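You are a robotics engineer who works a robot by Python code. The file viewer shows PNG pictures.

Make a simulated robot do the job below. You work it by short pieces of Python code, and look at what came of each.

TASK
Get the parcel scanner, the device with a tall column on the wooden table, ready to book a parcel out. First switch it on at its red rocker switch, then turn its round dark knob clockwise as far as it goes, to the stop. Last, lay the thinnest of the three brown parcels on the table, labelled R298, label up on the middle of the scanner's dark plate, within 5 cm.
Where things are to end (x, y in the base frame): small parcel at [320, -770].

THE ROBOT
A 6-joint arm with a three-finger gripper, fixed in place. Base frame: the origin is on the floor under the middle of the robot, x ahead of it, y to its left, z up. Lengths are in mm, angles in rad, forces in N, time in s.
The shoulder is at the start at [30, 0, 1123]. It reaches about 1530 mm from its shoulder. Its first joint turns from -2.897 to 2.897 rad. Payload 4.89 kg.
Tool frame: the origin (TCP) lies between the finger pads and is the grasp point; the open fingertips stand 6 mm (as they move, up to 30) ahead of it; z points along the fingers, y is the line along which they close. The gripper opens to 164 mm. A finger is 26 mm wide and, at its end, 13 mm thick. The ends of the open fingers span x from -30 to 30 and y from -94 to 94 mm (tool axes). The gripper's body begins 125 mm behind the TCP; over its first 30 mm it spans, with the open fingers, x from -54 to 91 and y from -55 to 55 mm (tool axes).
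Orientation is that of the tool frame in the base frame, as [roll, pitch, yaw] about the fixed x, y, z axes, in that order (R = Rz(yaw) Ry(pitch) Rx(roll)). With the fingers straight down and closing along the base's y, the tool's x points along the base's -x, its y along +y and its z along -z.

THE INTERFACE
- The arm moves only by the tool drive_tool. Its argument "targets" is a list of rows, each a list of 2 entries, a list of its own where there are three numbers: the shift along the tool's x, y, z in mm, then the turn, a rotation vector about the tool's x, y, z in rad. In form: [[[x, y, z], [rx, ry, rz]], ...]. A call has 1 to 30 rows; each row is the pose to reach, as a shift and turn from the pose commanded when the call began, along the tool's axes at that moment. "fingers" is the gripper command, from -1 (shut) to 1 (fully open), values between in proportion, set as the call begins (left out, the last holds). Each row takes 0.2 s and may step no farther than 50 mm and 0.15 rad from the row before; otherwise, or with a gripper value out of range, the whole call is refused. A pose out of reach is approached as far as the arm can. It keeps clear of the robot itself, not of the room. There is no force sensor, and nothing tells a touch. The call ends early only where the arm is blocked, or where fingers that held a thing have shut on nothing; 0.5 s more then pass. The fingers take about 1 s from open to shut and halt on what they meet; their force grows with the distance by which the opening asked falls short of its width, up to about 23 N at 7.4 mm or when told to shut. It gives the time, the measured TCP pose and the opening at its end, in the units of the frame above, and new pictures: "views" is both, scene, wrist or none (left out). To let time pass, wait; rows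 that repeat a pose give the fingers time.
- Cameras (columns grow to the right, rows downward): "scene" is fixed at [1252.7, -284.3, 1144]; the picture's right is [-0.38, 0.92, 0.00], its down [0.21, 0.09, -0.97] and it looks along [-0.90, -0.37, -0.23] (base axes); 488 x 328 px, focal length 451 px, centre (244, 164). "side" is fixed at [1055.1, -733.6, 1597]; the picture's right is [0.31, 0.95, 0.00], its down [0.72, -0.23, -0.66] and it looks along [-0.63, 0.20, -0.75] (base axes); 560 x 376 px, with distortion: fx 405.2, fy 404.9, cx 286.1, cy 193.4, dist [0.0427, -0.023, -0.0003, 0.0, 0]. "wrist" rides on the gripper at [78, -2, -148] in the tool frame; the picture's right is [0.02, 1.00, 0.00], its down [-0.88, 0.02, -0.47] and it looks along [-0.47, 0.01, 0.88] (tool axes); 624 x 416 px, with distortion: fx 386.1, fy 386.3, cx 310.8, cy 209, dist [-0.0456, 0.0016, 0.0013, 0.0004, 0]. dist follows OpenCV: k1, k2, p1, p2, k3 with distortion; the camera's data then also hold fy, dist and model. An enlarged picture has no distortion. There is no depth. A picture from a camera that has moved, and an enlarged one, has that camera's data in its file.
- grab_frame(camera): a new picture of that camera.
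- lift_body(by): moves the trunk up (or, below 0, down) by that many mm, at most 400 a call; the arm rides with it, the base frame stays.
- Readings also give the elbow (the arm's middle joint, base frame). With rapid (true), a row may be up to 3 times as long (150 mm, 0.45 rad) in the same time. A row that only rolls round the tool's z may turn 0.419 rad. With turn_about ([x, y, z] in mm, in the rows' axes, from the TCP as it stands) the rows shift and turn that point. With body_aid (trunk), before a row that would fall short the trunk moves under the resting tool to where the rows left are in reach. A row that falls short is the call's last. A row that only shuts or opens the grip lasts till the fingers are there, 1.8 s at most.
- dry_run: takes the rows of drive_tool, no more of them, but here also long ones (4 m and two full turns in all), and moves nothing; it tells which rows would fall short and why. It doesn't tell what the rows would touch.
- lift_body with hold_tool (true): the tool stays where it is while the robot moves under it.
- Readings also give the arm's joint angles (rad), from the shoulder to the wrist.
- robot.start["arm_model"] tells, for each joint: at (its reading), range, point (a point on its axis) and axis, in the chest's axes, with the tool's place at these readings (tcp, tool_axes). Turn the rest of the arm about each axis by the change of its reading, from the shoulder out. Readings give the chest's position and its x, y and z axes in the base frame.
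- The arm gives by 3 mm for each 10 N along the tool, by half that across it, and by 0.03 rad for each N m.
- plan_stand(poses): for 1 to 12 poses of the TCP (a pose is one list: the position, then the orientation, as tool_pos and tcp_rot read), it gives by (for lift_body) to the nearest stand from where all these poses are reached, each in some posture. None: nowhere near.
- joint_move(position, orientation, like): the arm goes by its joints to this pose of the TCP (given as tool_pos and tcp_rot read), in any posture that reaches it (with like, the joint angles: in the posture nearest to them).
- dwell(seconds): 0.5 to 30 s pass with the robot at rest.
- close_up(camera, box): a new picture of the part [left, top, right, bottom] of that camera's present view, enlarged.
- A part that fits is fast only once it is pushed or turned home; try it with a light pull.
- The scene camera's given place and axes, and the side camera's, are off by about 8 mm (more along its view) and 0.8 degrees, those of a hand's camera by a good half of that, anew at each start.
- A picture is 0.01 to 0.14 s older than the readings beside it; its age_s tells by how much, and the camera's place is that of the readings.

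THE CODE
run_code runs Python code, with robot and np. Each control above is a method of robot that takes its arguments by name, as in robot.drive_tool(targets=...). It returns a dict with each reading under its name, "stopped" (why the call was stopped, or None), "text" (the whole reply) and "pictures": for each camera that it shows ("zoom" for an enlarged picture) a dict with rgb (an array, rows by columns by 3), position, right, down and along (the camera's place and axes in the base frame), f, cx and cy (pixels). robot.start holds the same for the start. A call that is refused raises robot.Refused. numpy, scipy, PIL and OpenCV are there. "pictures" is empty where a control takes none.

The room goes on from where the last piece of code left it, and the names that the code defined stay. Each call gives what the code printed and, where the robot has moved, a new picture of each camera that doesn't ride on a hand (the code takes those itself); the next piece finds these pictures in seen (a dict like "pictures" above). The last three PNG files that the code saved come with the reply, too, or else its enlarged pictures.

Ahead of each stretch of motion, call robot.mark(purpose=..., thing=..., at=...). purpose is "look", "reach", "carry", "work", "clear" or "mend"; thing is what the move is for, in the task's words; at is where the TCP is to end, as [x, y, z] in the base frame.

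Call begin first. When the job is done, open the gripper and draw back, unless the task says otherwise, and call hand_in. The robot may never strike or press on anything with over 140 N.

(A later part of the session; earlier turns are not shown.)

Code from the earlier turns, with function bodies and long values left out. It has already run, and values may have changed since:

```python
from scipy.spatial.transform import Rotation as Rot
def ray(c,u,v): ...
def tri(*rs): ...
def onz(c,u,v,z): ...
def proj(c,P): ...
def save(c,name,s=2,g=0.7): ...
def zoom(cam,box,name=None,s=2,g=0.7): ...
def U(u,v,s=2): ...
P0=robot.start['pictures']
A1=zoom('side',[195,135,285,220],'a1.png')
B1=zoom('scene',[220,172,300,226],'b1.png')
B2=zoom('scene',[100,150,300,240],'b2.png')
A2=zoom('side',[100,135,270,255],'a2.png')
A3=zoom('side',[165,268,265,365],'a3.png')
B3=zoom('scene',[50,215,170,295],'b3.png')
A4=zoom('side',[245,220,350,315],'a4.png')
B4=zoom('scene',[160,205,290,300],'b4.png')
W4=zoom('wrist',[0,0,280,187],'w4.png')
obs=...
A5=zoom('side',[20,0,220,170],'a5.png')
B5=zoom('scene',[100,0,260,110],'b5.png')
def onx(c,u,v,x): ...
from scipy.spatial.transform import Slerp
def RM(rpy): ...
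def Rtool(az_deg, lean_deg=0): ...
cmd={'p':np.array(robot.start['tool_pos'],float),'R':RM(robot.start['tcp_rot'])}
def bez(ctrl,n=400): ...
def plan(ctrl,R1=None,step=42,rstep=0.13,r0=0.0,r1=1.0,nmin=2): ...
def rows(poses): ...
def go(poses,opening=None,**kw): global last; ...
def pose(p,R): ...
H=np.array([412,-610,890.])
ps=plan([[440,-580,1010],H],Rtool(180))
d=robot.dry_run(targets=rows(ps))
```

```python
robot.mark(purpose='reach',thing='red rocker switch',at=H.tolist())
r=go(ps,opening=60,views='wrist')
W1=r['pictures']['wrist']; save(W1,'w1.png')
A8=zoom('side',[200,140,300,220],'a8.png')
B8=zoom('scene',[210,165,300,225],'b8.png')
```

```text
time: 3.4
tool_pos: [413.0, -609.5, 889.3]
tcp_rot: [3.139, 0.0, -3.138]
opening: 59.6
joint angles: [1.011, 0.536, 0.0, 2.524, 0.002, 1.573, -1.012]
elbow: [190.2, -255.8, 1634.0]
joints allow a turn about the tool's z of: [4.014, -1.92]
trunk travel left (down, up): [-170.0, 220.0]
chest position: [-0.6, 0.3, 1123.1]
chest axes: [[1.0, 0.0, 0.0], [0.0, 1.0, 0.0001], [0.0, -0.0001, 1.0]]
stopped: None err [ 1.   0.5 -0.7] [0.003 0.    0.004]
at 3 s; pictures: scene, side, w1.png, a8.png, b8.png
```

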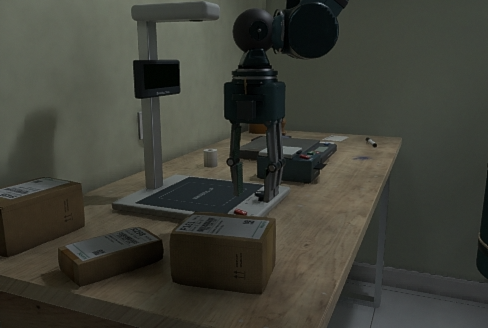

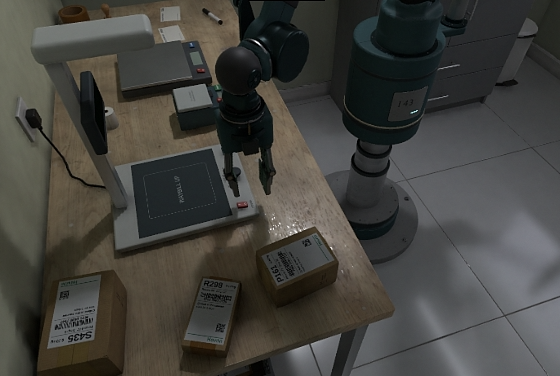

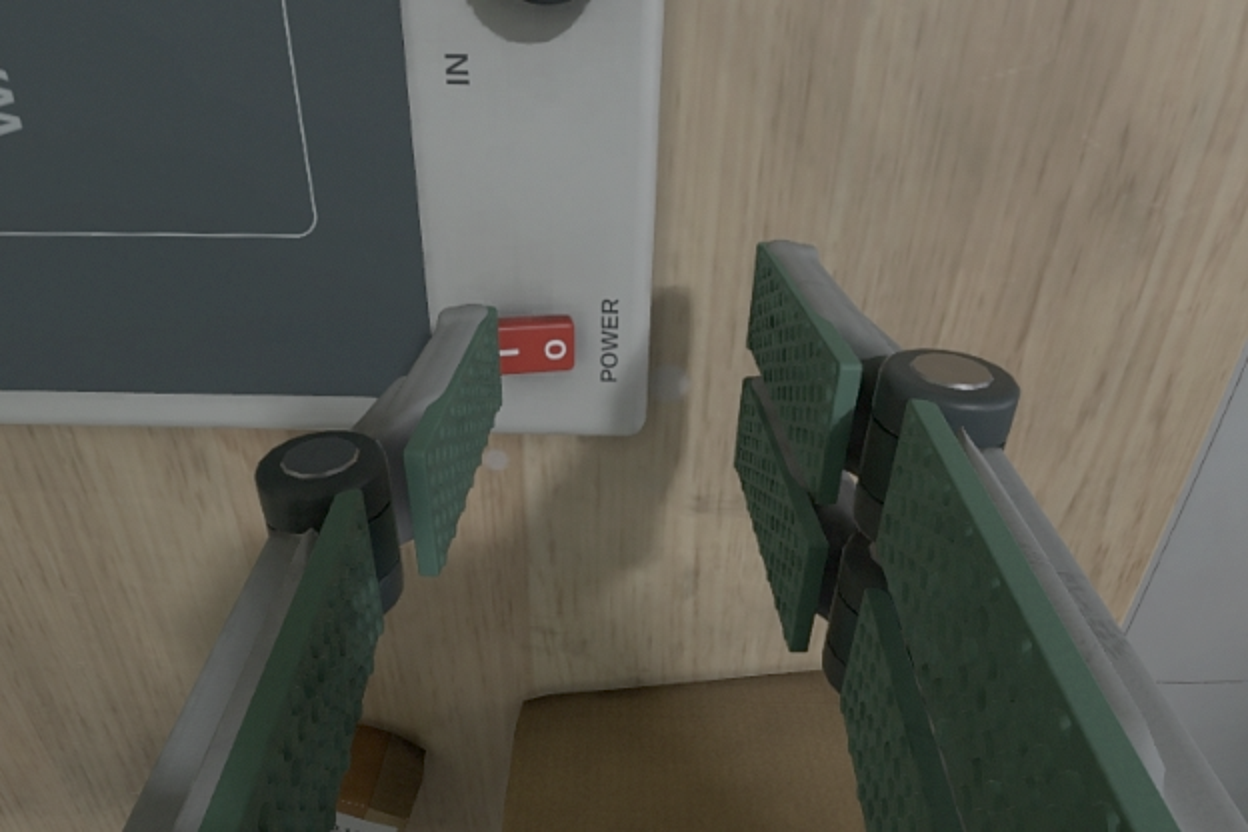

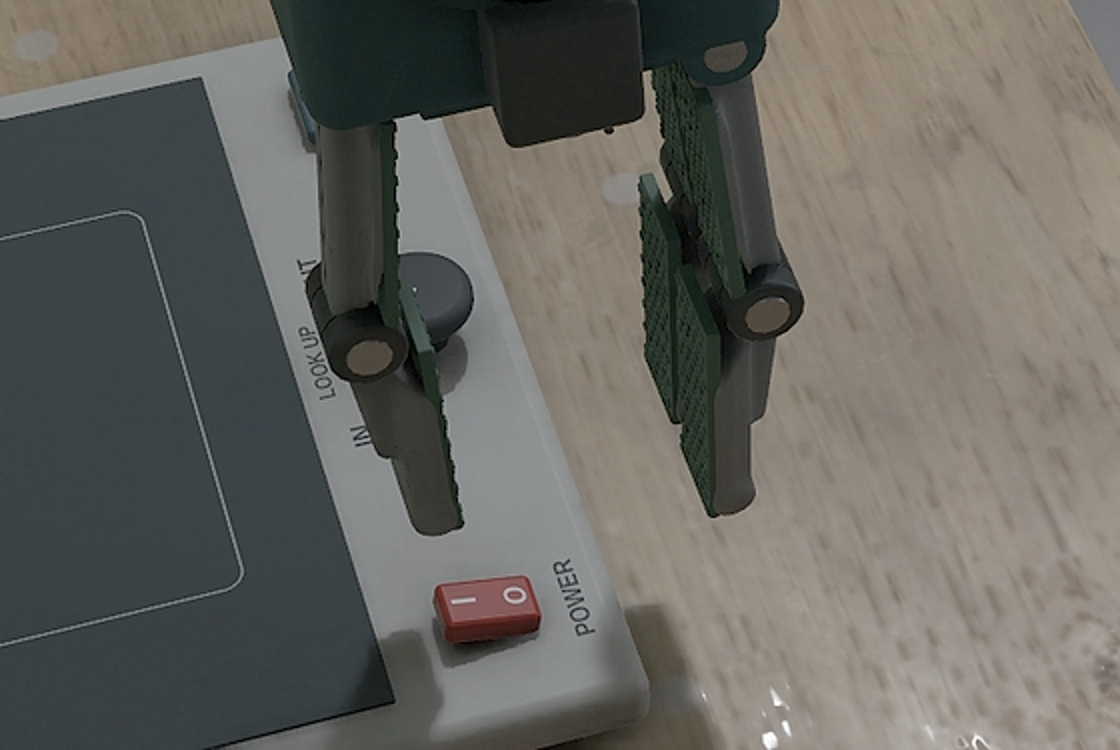

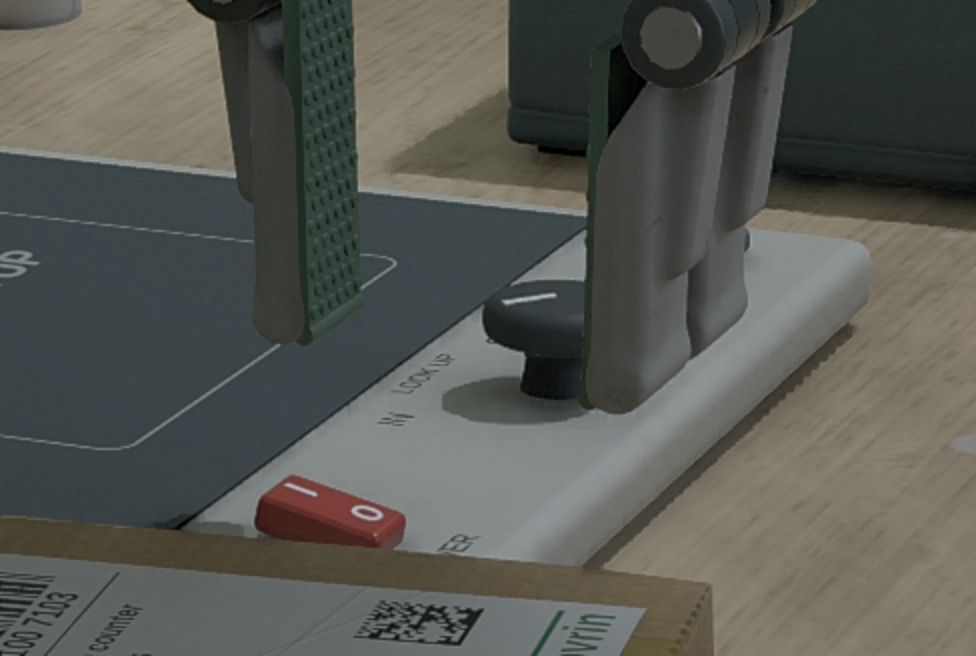

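```python
print('thumb pad corner +x', tri(ray(A8,*U(461,528)),ray(B8,*U(309,343))))
print('thumb pad corner +x (3)', tri(ray(A8,*U(461,528)),ray(B8,*U(309,343)),ray(W1,*U(501,405))))
print('thumb tip', tri(ray(A8,*U(436,535)),ray(B8,*U(282,344))))
print('finger pad corner +x', tri(ray(A8,*U(713,517)),ray(B8,*U(584,406))))
print('thumb pin', tri(ray(A8,*U(768,315)),ray(B8,*U(668,36))))
print('I',tri(ray(A8,*U(463,601)),ray(B8,*U(301,490))))
print('O',tri(ray(A8,*U(516,596)),ray(B8,*U(367,513))), onz(W1,*U(556,349),822.3))
print('IN', onz(W1,*U(457,69),815))
print('thumb in wrist', onz(W1,*U(496,308),860),onz(W1,*U(501,405),860),'finger',onz(W1,*U(758,244),860),onz(W1,*U(735,465),860))
print('rocker I edge',tri(ray(A8,*U(438,586)),ray(B8,*U(291,476))),tri(ray(A8,*U(444,625)),ray(B8,*U(260,497))))
print('rocker O edge',tri(ray(A8,*U(528,577)),ray(B8,*U(404,514))))
B9=zoom('scene',[200,0,360,130],'b9.png')
A9=zoom('side',[190,0,330,160],'a9.png')
```

```text
thumb pad corner +x (array([ 413.54493501, -643.47857589,  856.00902561]), [0.1, 0.1])
thumb pad corner +x (3) (array([ 423.2424642 , -640.65434201,  862.1941485 ]), [5.1, 3.1, 3.5])
thumb tip (array([ 412.5148317 , -649.85014176,  854.63440268]), [0.3, 0.3])
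finger pad corner +x (array([ 429.69762146, -580.61856042,  855.83800636]), [0.3, 0.3])
thumb pin (array([ 432.77397481, -564.44754753,  929.30064699]), [0.8, 0.8])
I (array([ 412.14733756, -645.54115393,  825.23639478]), [0.3, 0.3])
O (array([ 412.38693591, -631.41510602,  822.40196949]), [0.2, 0.2]) [ 427.39104898 -627.32931164  822.3       ]
IN [ 350.40905068 -653.0577812   815.        ]
thumb in wrist [ 400.80483003 -638.73189933  860.        ] [ 427.21989002 -638.80129466  860.        ] finger [ 383.61886848 -576.91080937  860.        ] [ 443.99935702 -576.72208304  860.        ]
rocker I edge (array([ 405.16654047, -650.64996697,  825.27014216]), [0.3, 0.3]) (array([ 417.93819438, -652.00944019,  824.6854263 ]), [0.1, 0.1])
rocker O edge (array([ 405.38437876, -626.46436788,  820.53997742]), [0.1, 0.1])
at 3 s; pictures: b9.png, a9.png
```

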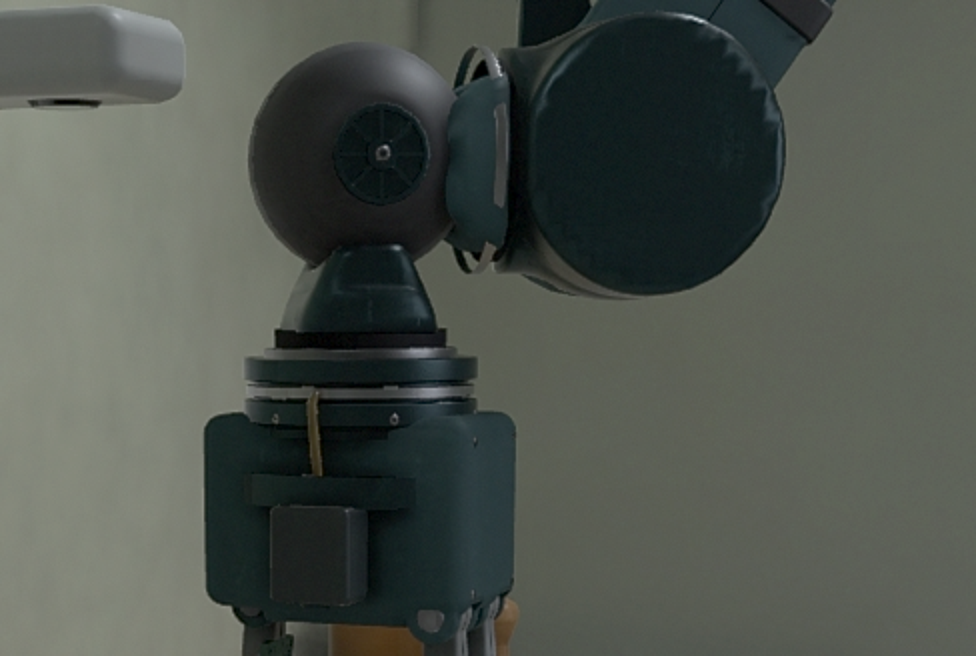

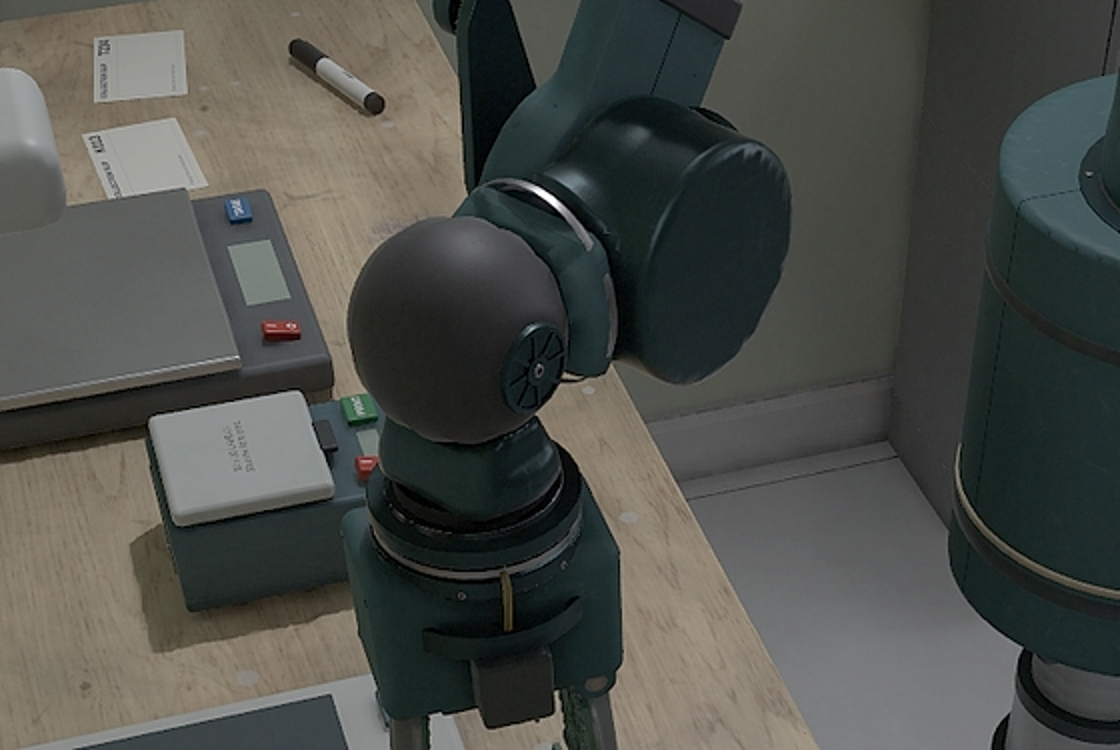

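```python
OFF=np.array([13,2.6,4.5])
T=np.array([424,-607.6,854.8])
robot.mark(purpose='work',thing='red rocker switch',at=T.tolist())
ps=plan([[424,-607.6,882],[424,-607.6,872],T],step=9)
r=go(ps,views='wrist')
W2=r['pictures']['wrist']; save(W2,'w2.png')
A10=zoom('side',[200,160,290,225],'a10.png')
B10=zoom('scene',[210,170,295,227],'b10.png')
```

```text
time: 5.1
tool_pos: [425.7, -607.7, 857.4]
tcp_rot: [-3.134, 0.002, -3.14]
opening: 60.7
joint angles: [0.993, 0.588, 0.0, 2.576, -0.003, 1.564, -0.995]
elbow: [206.8, -275.7, 1616.6]
joints allow a turn about the tool's z of: [4.014, -1.92]
trunk travel left (down, up): [-170.0, 220.0]
chest position: [-0.7, 0.5, 1123.2]
chest axes: [[1.0, 0.0, 0.0001], [0.0, 1.0, -0.0001], [-0.0001, 0.0001, 1.0]]
stopped: None err [ 1.7 -0.1  2.6] [-0.008 -0.002  0.002]
at 5 s; pictures: scene, side, w2.png, a10.png, b10.png
```

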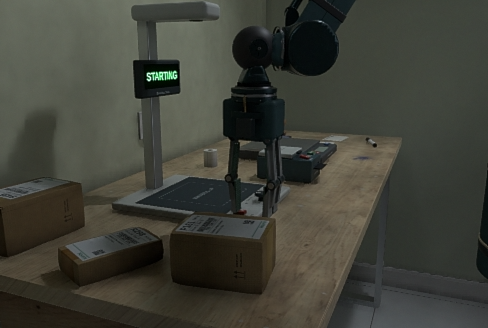

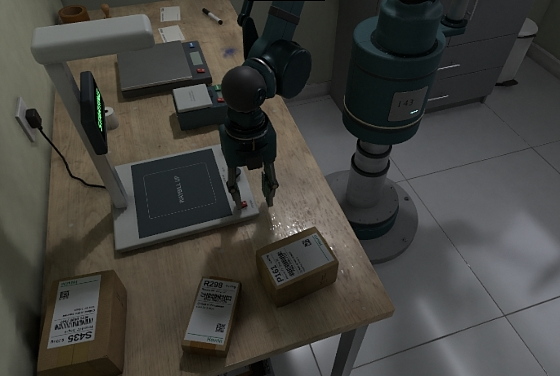

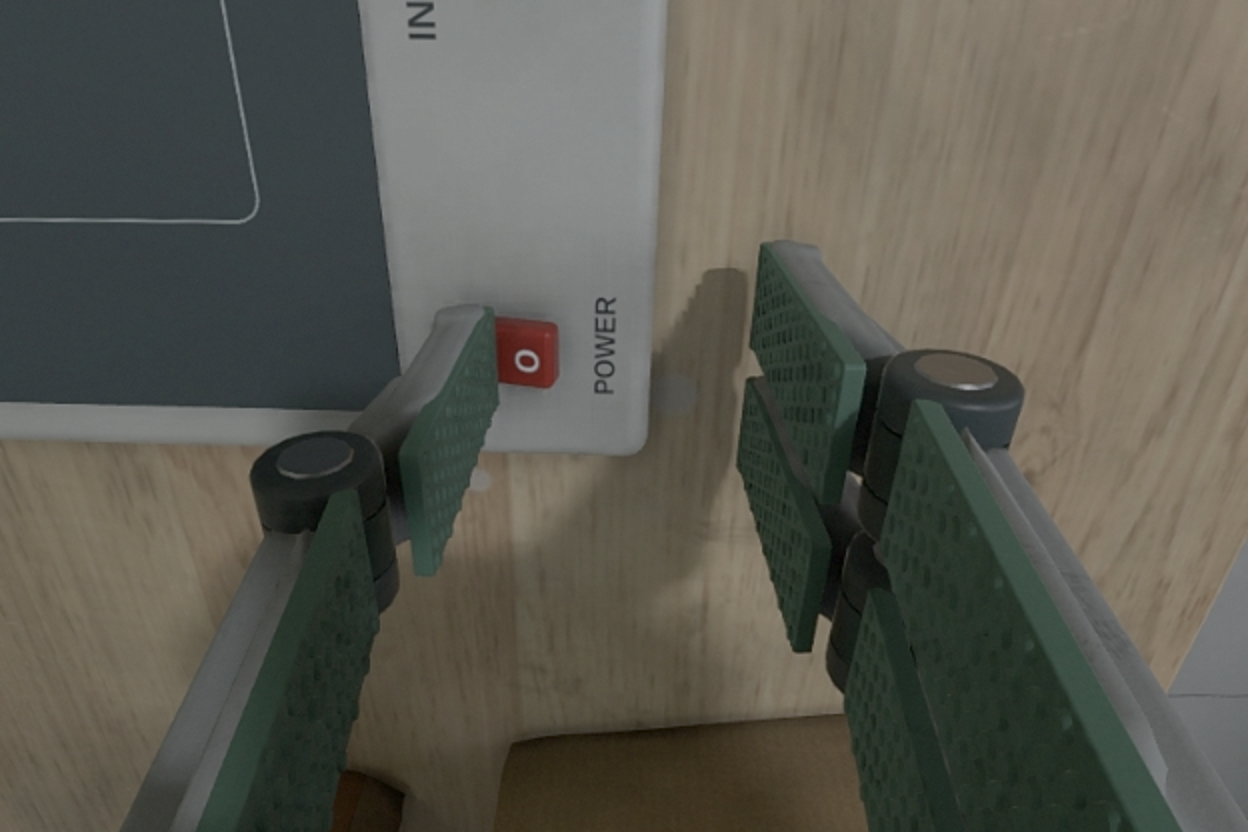

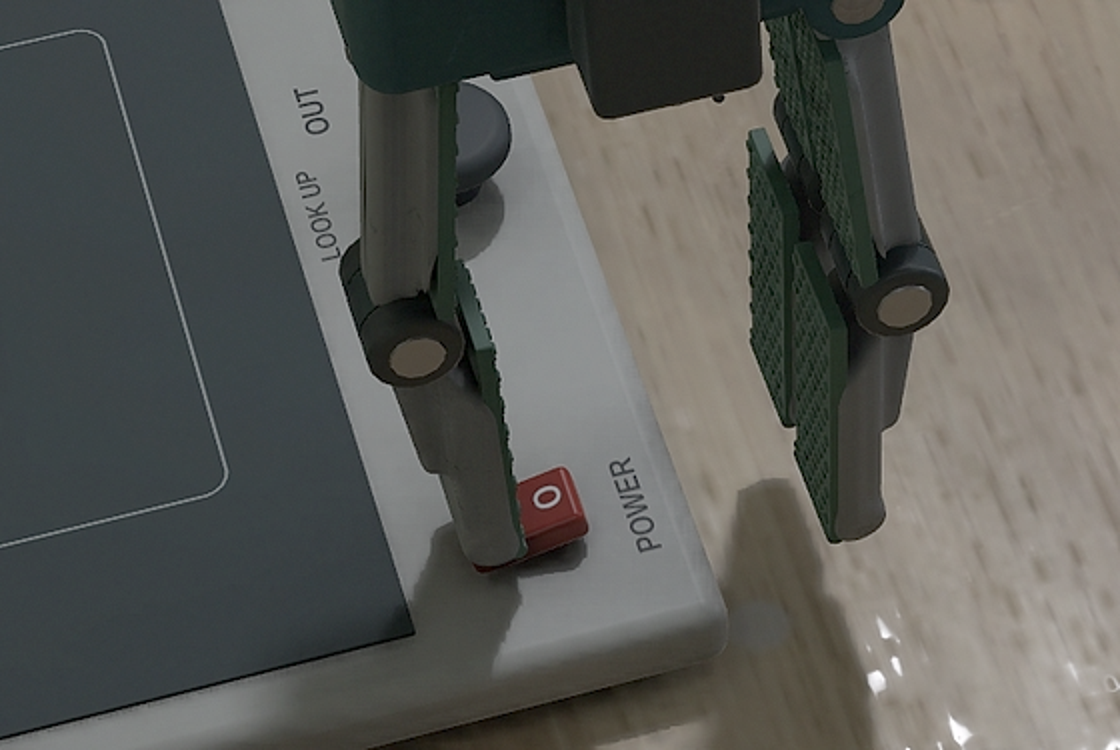

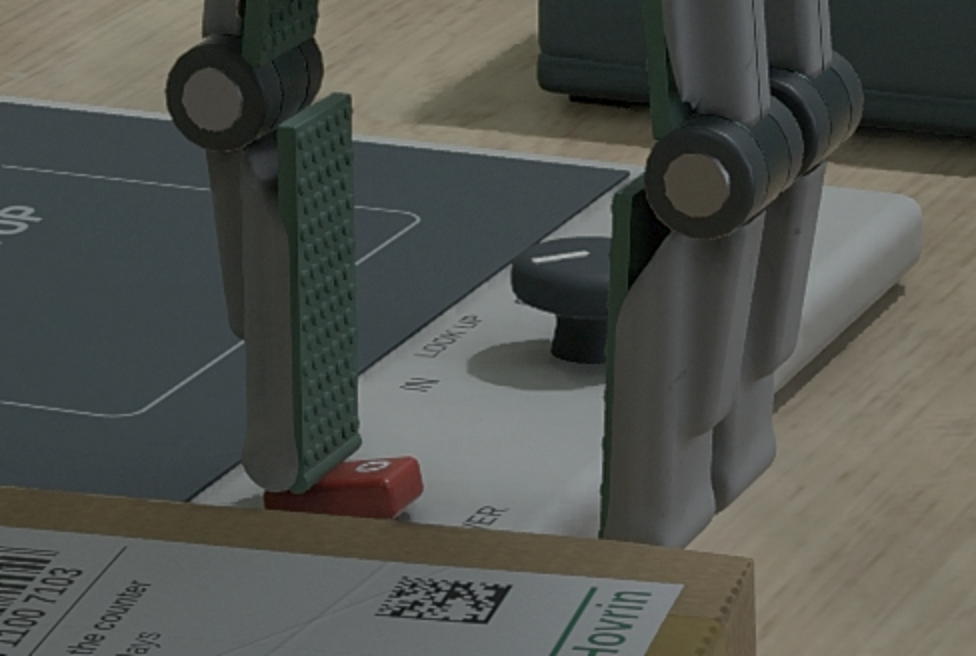

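```python
kc,e=tri(ray(A1,*U(513.5,325.5)),ray(B1,*U(507,267))); print(kc,e, 'dia',170/2/B1['f']*((kc-B1['position'])@B1['along']))
for n,(u,v) in {'IN':(463,453),'LOOK':(421,386),'OUT':(415,305)}.items():
    p=onz(A1,*U(u,v),815); print(n,p,np.degrees(np.arctan2(*(p-kc)[1::-1])))
K=kc+OFF; print(K)
G=np.array([K[0],K[1],857.])
robot.mark(purpose='reach',thing='round dark knob',at=G.tolist())
p0=cmd['p']
ps=plan([p0+[0,0,45],p0+[0,0,45],G+[0,0,45],G+[0,0,45],G],step=20)
for p,_ in ps: print(p.round(0))
r=go(ps,views='wrist')
W3=r['pictures']['wrist']; save(W3,'w3.png')
A11=zoom('side',[190,140,280,205],'a11.png')
B11=zoom('scene',[220,165,305,222],'b11.png')
```

```text
[ 305.1542166  -631.73163518  831.31456043] [0.8, 0.8] dia 32.716895143028836
IN [ 336.41722572 -656.3428649   815.        ] -38.21094018641178
LOOK [ 306.02060084 -662.33633004  815.        ] -88.37845445906629
OUT [ 272.10165345 -656.8351795   815.        ] -142.78319476243982
[ 318.1542166  -629.13163518  835.81456043]
[ 424. -608.  858.]
[ 424. -608.  866.]
[ 422. -608.  879.]
[ 409. -611.  892.]
[ 390. -614.  897.]
[ 371. -618.  898.]
[ 352. -622.  897.]
[ 334. -626.  893.]
[ 321. -629.  881.]
[ 318. -629.  868.]
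[ 318. -629.  860.]
[ 318. -629.  857.]
time: 7.9
tool_pos: [318.9, -628.7, 856.5]
tcp_rot: [3.137, -0.001, -3.139]
opening: 59.7
joint angles: [1.14, 0.56, 0.0, 2.609, 0.0, 1.574, -1.141]
elbow: [162.7, -286.8, 1626.1]
joints allow a turn about the tool's z of: [4.014, -1.745]
trunk travel left (down, up): [-170.0, 220.0]
chest position: [-0.5, 0.3, 1123.1]
chest axes: [[1.0, 0.0, -0.0001], [0.0, 1.0, 0.0], [0.0001, 0.0, 1.0]]
stopped: None err [ 0.7  0.4 -0.5] [0.005 0.001 0.003]
at 8 s; pictures: scene, side, w3.png, a11.png, b11.png
```

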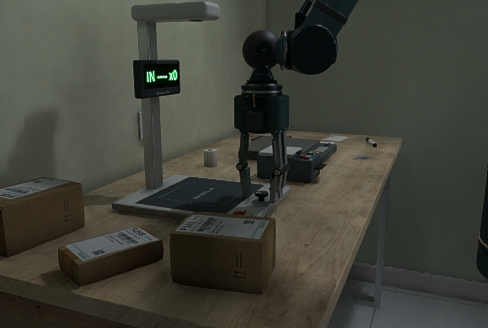

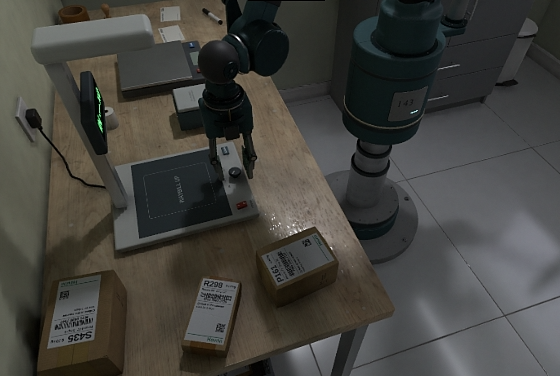

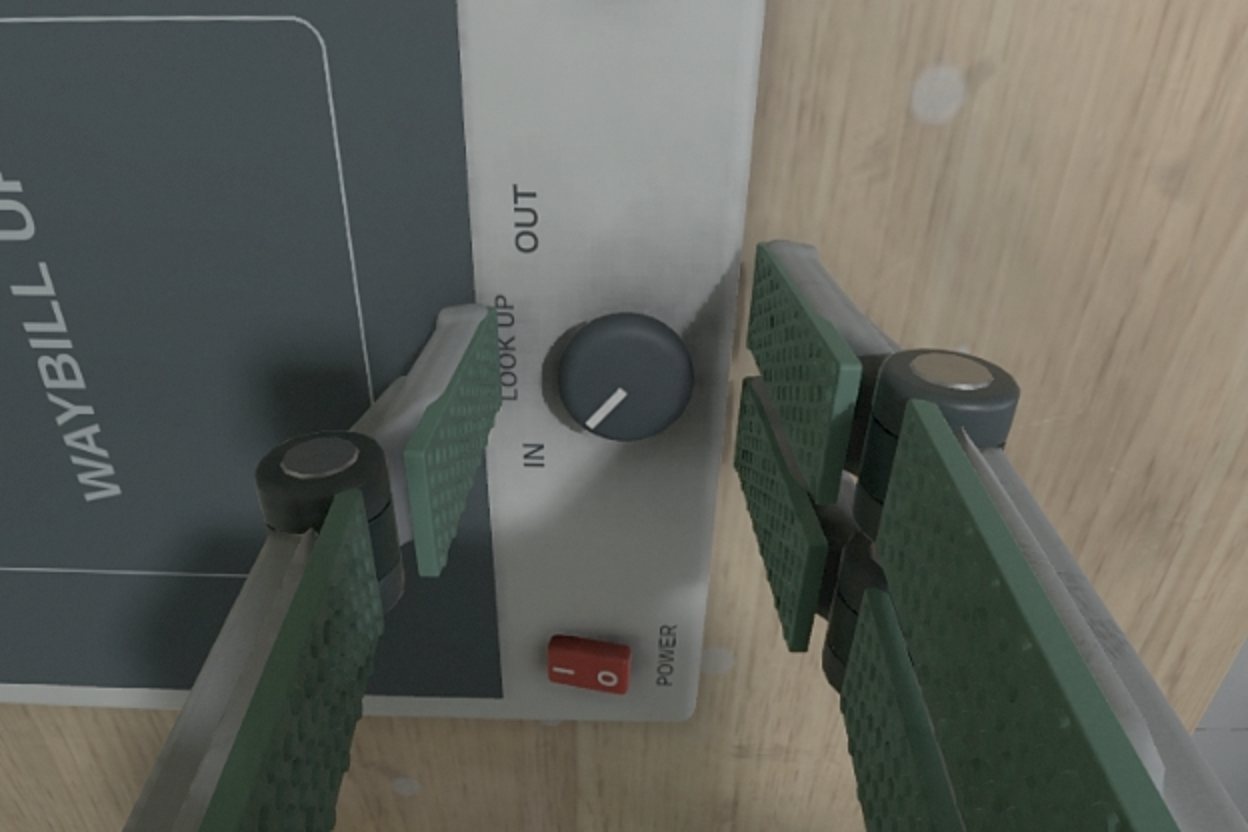

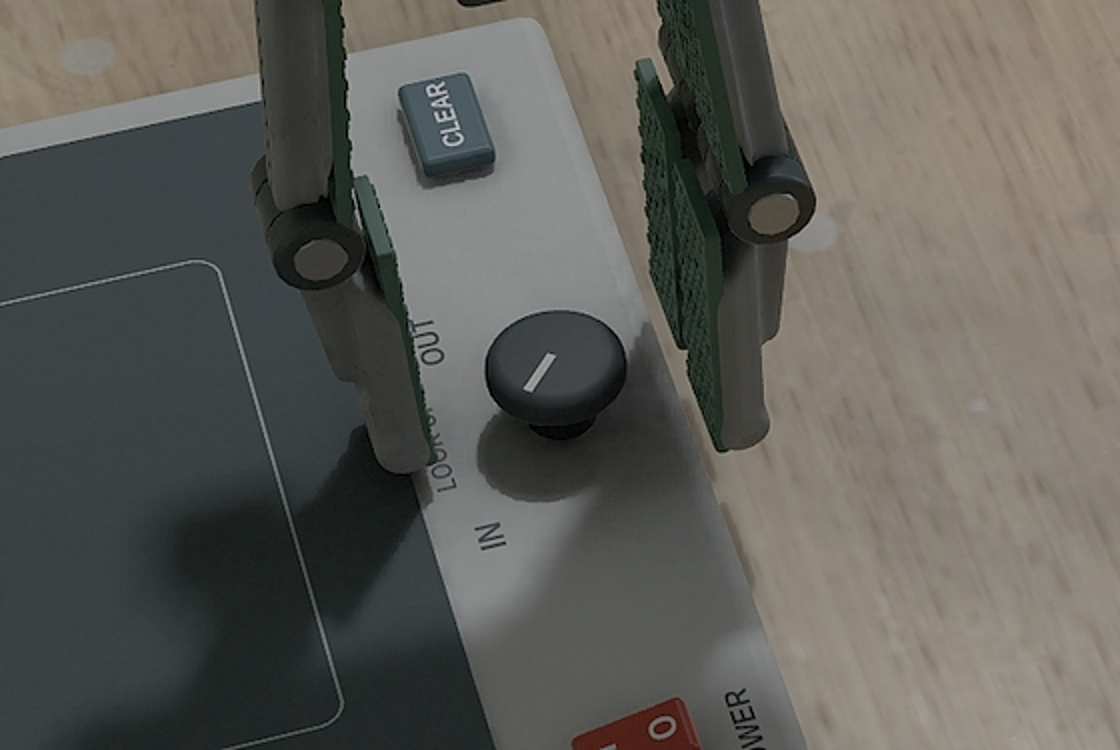

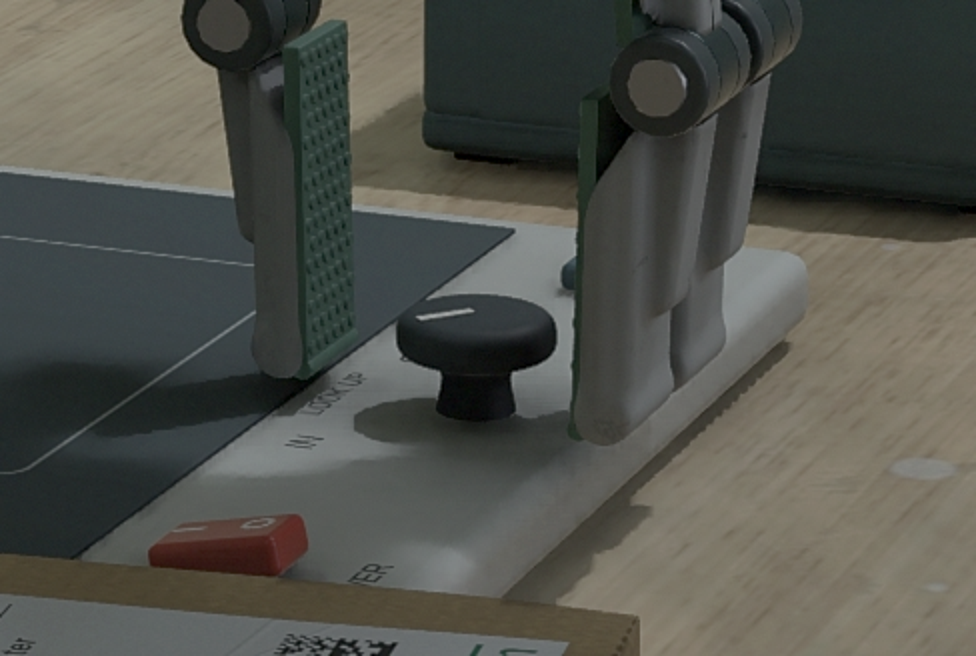

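```python
k=onz(W3,*U(626.5,376),836); print('knob wrist',k)
zt=856.5-29
t1,t2,f1,f2=[onz(W3,*U(*q),zt) for q in [(496,308),(501,405),(758,244),(735,465)]]
print('finger centre wrist',(t1+t2+f1+f2)/4)
a=tri(ray(A11,*U(432,465)),ray(B11,*U(305,378)))[0]; b=tri(ray(A11,*U(720,451)),ray(B11,*U(573,438)))[0]
print(a,b,'centre fixed',((a-[13,0,0])+(b-[30,0,0]))/2,'knob',tri(ray(A11,*U(556,368)),ray(B11,*U(477,334))))
```

```text
knob wrist [ 320.67232402 -628.68631877  836.        ]
finger centre wrist [ 320.28673566 -629.67983768  827.5       ]
[ 316.95514627 -664.51247503  821.49768409] [ 332.64361688 -601.2412121   821.36577259] centre fixed [ 303.29938157 -632.87684357  821.43172834] knob (array([ 304.94369274, -631.83711244,  831.15531678]), [0.7, 0.7])
at 8 s; pictures: none, as the robot has not moved
```

```python
G=np.array([319.2,-628.1,857.5])
robot.mark(purpose='work',thing='round dark knob',at=G.tolist())
r=go([(G,Rtool(180))]*3,opening=26.5,views='wrist')
W4a=r['pictures']['wrist']
Z0=zoom('wrist',[220,125,410,252],'z0.png')
if 28<r['opening']<36:
    r=go(plan([G],Rtool(180-113),rstep=0.22),views='wrist')
    W5=r['pictures']['wrist']
    Z1=zoom('wrist',[220,125,410,252],'z1.png')
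    save(W5,'w5.png')
```

```text
time: 8.6
tool_pos: [319.8, -627.8, 857.8]
tcp_rot: [3.139, -0.001, -3.139]
opening: 31.1
joint angles: [1.14, 0.559, 0.0, 2.608, 0.0, 1.573, -1.14]
elbow: [162.7, -286.2, 1626.0]
joints allow a turn about the tool's z of: [4.014, -1.745]
trunk travel left (down, up): [-170.0, 220.0]
chest position: [-0.6, 0.3, 1123.1]
chest axes: [[1.0, 0.0, 0.0], [0.0, 1.0, 0.0001], [0.0, -0.0001, 1.0]]
stopped: None err [0.6 0.3 0.3] [0.003 0.001 0.003]
time: 11.5
tool_pos: [320.1, -627.3, 857.4]
tcp_rot: [3.137, 0.002, 1.169]
opening: 30.7
joint angles: [1.14, 0.557, 0.0, 2.611, 0.002, 1.569, 0.831]
elbow: [162.7, -286.2, 1626.0]
joints allow a turn about the tool's z of: [2.094, -3.84]
trunk travel left (down, up): [-170.0, 220.0]
chest position: [-0.6, 0.3, 1123.1]
chest axes: [[1.0, 0.0, 0.0], [0.0, 1.0, 0.0001], [0.0, -0.0001, 1.0]]
stopped: None err [ 0.9  0.8 -0.1] [-0.004 -0.003 -0.   ]
at 11 s; pictures: scene, side, z0.png, z1.png, w5.png
```

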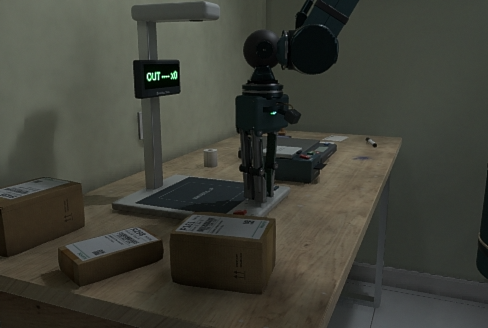

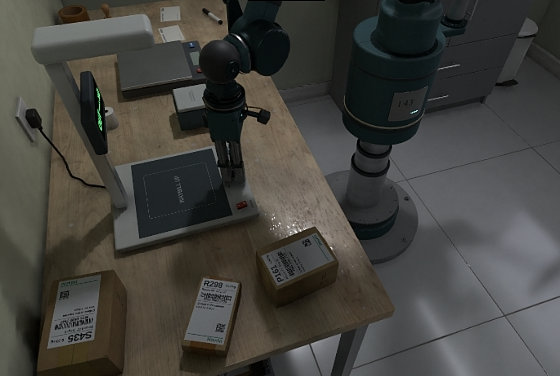

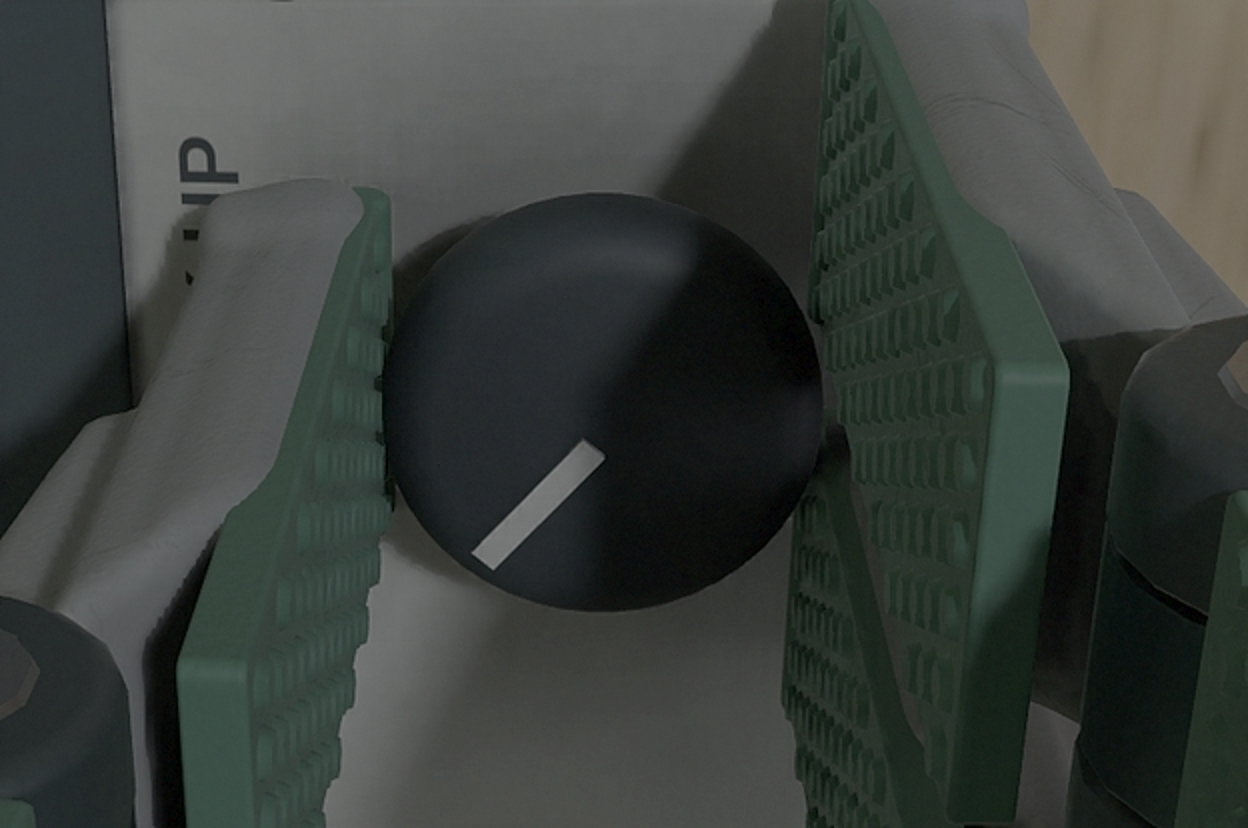

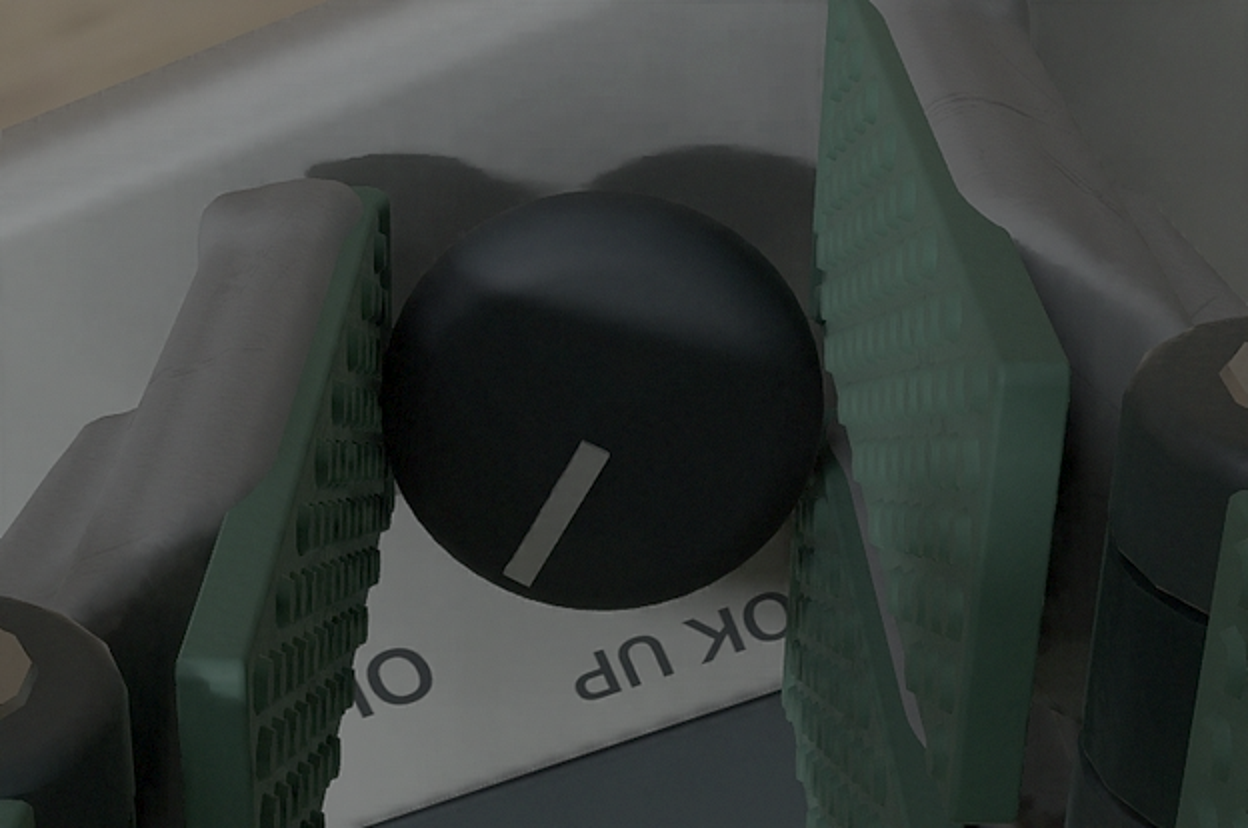

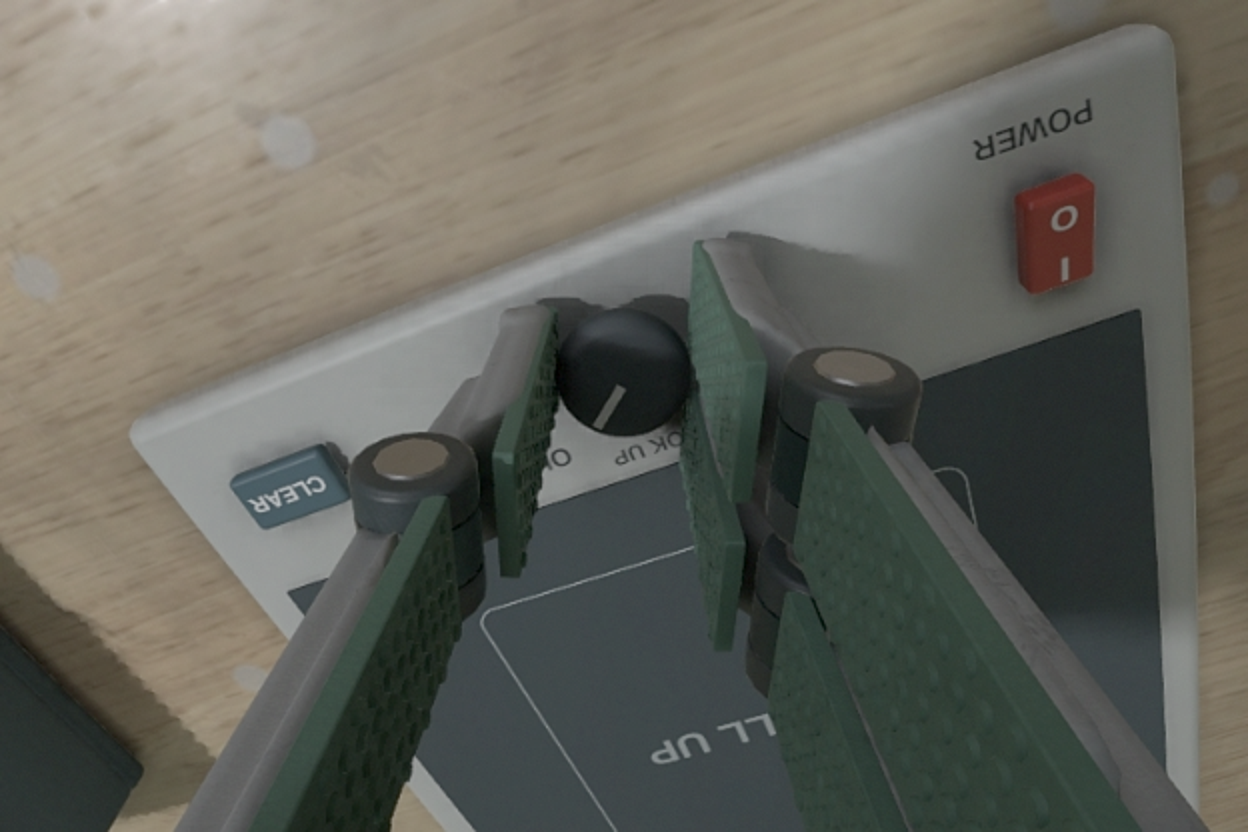

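```python
def ang(c,a,b,z=841):
    d=onz(c,*U(*b),z)-onz(c,*U(*a),z); return np.degrees(np.arctan2(d[1],d[0]))
print('before',ang(Z0,(595,448),(483,562)),'after',ang(Z1,(596,447),(515,581)))
# bundle adjustment of the three cameras
from scipy.optimize import least_squares
ob={k:list(v) for k,v in obs.items()}
ob['O']+= [('wrist',W1,556,349)]
ob['IN']+=[('wrist',W1,457,69),('wrist',W3,534,455)]
ob['spot4']=[('side',A1,708,221),('scene',B11,922,469),('wrist',W3,937,94),('wrist',W5,287,141)]
ob['plate_a']+=[('wrist',W5,288,592)]
ob['plate_d']=[('side',A1,493,705),('wrist',W3,502,697),('wrist',W5,1140,309)]
ob['spot5']=[('side',A1,628,52),('wrist',W5,36,277)]
ob['knob']=[('side',A11,556,368),('scene',B11,477,334),('wrist',W3,626.5,376),('wrist',Z1,603,400)]
names=list(ob); X0=np.array([tri(*[ray(c,*U(u,w)) for _,c,u,w in ob[k]])[0] for k in names])
ci={'side':0,'scene':1,'wrist':2}
def adj(c,n,x):
    q=x[6*ci[n]:6*ci[n]+6]; M=np.column_stack([c['right'],c['down'],c['along']]); M2=M@Rot.from_rotvec(q[3:]).as_matrix()
    d=dict(c); d['position']=c['position']+M@q[:3]; d['right'],d['down'],d['along']=M2.T; return d
def res(x):
    X=dict(zip(names,x[18:].reshape(-1,3))); o=[]
    for k in names:
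        for n,c,u,w in ob[k]:
            p,d=ray(adj(c,n,x),*U(u,w)); o+=list(np.cross(X[k]-p,d)/0.5)
    for n,i in ci.items():
        s=0.6 if n=='wrist' else 1
        o+=list(x[6*i:6*i+3]/(np.array([5,5,9])*s))+list(x[6*i+3:6*i+6]/(0.009*s))
    for g in (['plate_a','plate_b','plate_c','plate_d'],['spot1','spot2','spot3','spot4','spot5']):
        z=np.array([X[k][2] for k in g]); o+=list((z-z.mean())/0.5)
    o+=list((X['knob'][:2]-[320,-627.6])/0.5)
    for n,c,u,w,P in [('side',A8,461,528,[426,-641,861]),('scene',B8,309,343,[426,-641,861]),('side',A8,713,517,[443,-578,861]),('scene',B8,584,406,[443,-578,861])]:
        p,d=ray(adj(c,n,x),*U(u,w)); o+=list(np.cross(np.array(P)-p,d)/1.5)
    return np.array(o)
s=least_squares(res,np.r_[np.zeros(18),X0.ravel()],loss='soft_l1',x_scale='jac'); xs=s.x
print(xs[:18].reshape(3,6).round(3),np.sqrt(np.mean(s.fun**2)))
X=dict(zip(names,xs[18:].reshape(-1,3)))
for k in names: print(k,X[k].round(1))
a4=adj(A4,'side',xs)
print('P161 corners',[onz(a4,*U(*q),X['pl_a'][2]).round(0) for q in [(231,245),(697,49),(887,335),(393,549)]])
si=adj(P0['side'],'side',xs); sc=adj(P0['scene'],'scene',xs)
print('S435',tri(ray(si,*U(226,541)),ray(sc,*U(162,366))),tri(ray(si,*U(216,712)),ray(sc,*U(1,416))))
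```

```text
before -40.28793440308706 after -140.19048217559052
[[ 2.6120e+00  1.5130e+00 -5.6840e+00 -4.0000e-03  5.0000e-03 -1.0000e-03]
 [ 5.0420e+00  2.0340e+00  1.2226e+01  2.0000e-03 -7.0000e-03 -1.0000e-03]
 [ 8.4500e-01  9.1700e-01  2.6160e+00 -1.0000e-03  0.0000e+00 -6.0000e-03]] 0.3876619056494823
pl_a [ 618.2 -638.5  884.8]
pl_b [ 598.9 -509.8  886. ]
pl_c [ 673.8 -498.5  885.2]
pl_d [ 693.2 -626.8  885.2]
p_bot [ 680.3 -491.5  803. ]
spot1 [ 638.5 -409.2  800.6]
spot2 [ 754.4 -457.5  800.5]
spot3 [ 751.3 -493.8  800.7]
spot4 [ 259.6 -553.1  800.6]
rl_a [ 604.4 -762.4  838.9]
rl_b [ 638.6 -694.9  838.7]
rl_c [ 754.9 -752.1  840.2]
rl_d [ 721.1 -820.1  839.8]
r_a [ 598.7 -763.8  837.4]
r_b [ 634.4 -689.8  838. ]
r_c [ 765.7 -751.9  839.4]
r_d [ 729.4 -826.8  838.4]
r_cbot [ 765.3 -752.5  802.6]
plate_a [ 197.1 -665.2  822.7]
plate_b [ 198.6 -884.8  822.7]
plate_c [ 446.7 -883.5  822.4]
I [ 425.9 -640.5  831.5]
O [ 426.2 -626.7  828.9]
kn_in [ 321.8 -628.3  842.9]
kn_out [ 331.5 -636.3  843.1]
IN [ 352.5 -651.6  822.2]
plate_d [ 446.1 -664.8  822.5]
spot5 [ 173.8 -556.8  800.6]
knob [ 321.1 -627.7  837.7]
P161 corners [array([ 603., -645.,  885.]), array([ 581., -506.,  885.]), array([ 681., -492.,  885.]), array([ 700., -631.,  885.])]
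S435 (array([ 564.73456833, -924.26566025,  894.83578996]), [0.8, 0.8]) (array([ 734.12156007, -940.30748894,  894.1125367 ]), [1.3, 1.3])
at 11 s; pictures: none, as the robot has not moved
```

```python
C=np.mean([X[k] for k in ('r_a','r_b','r_c','r_d')],axis=0)
dv=X['r_c']+X['r_d']-X['r_a']-X['r_b']; az=np.degrees(np.arctan2(-dv[1],-dv[0])); print(C,az)
LEAN=24
Rg=Rtool(az,LEAN); hb=np.array([np.cos(np.radians(az)),np.sin(np.radians(az)),0])
Gp=np.array([C[0],C[1],843.])+6*hb
Pre=Gp-85*Rg[:,2]
up=cmd['p']+[0,0,30]
robot.mark(purpose='clear',thing='round dark knob',at=up.tolist())
r=go([(cmd['p'],cmd['R'])]+plan([up],step=20),opening=60)
robot.mark(purpose='reach',thing='parcel R298',at=Pre.tolist())
ps=plan([up+[10,0,110],Pre-110*Rg[:,2],Pre],Rg,r0=0.03,r1=0.92,rstep=0.14)
for p,_ in ps: print(p.round(0))
d=robot.dry_run(targets=rows(ps)); print(d['text'])
if 'every row is in reach' in d['text']:
    r=go(ps,opening=116,views='wrist')
    W6=r['pictures']['wrist']; save(W6,'w6.png')
    A12=zoom('side',[195,135,285,220],'a12.png')
```

```text
[ 682.03668167 -758.06374035  838.29122552] 154.4886304768292
time: 13.1
tool_pos: [319.5, -627.4, 886.9]
tcp_rot: [3.139, 0.0, 1.169]
opening: 59.6
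joint angles: [1.141, 0.508, 0.0, 2.557, 0.002, 1.569, 0.829]
elbow: [149.2, -263.5, 1639.2]
joints allow a turn about the tool's z of: [2.094, -3.84]
trunk travel left (down, up): [-170.0, 220.0]
chest position: [-0.6, 0.4, 1123.1]
chest axes: [[1.0, 0.0, 0.0], [0.0, 1.0, 0.0], [0.0, 0.0, 1.0]]
stopped: None err [ 0.3  0.7 -0.6] [-0.001 -0.002 -0.   ]
[ 319. -628.  890.]
[ 321. -628.  898.]
[ 326. -630.  911.]
[ 336. -633.  926.]
[ 353. -638.  942.]
[ 376. -645.  957.]
[ 403. -654.  969.]
[ 431. -664.  977.]
[ 460. -673.  982.]
[ 489. -683.  984.]
[ 518. -693.  984.]
[ 546. -703.  981.]
[ 574. -713.  975.]
[ 600. -723.  965.]
[ 620. -730.  953.]
[ 633. -735.  941.]
[ 641. -738.  930.]
[ 644. -740.  923.]
[ 645. -741.  921.]
every row is in reach
time: 17.1
tool_pos: [644.9, -739.0, 921.3]
tcp_rot: [-3.141, 0.422, 2.691]
opening: 116.3
joint angles: [0.935, 0.677, 0.0, 2.372, 0.204, 1.201, -0.524]
elbow: [251.0, -299.4, 1585.7]
joints allow a turn about the tool's z of: [3.491, -2.443]
trunk travel left (down, up): [-170.0, 220.0]
chest position: [-0.5, 0.4, 1123.1]
chest axes: [[1.0, 0.0, -0.0001], [0.0, 1.0, 0.0], [0.0001, 0.0, 1.0]]
stopped: None err [-0.5  1.6  0.6] [-0.002 -0.003 -0.006]
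at 17 s; pictures: scene, side, w6.png, a12.png
```

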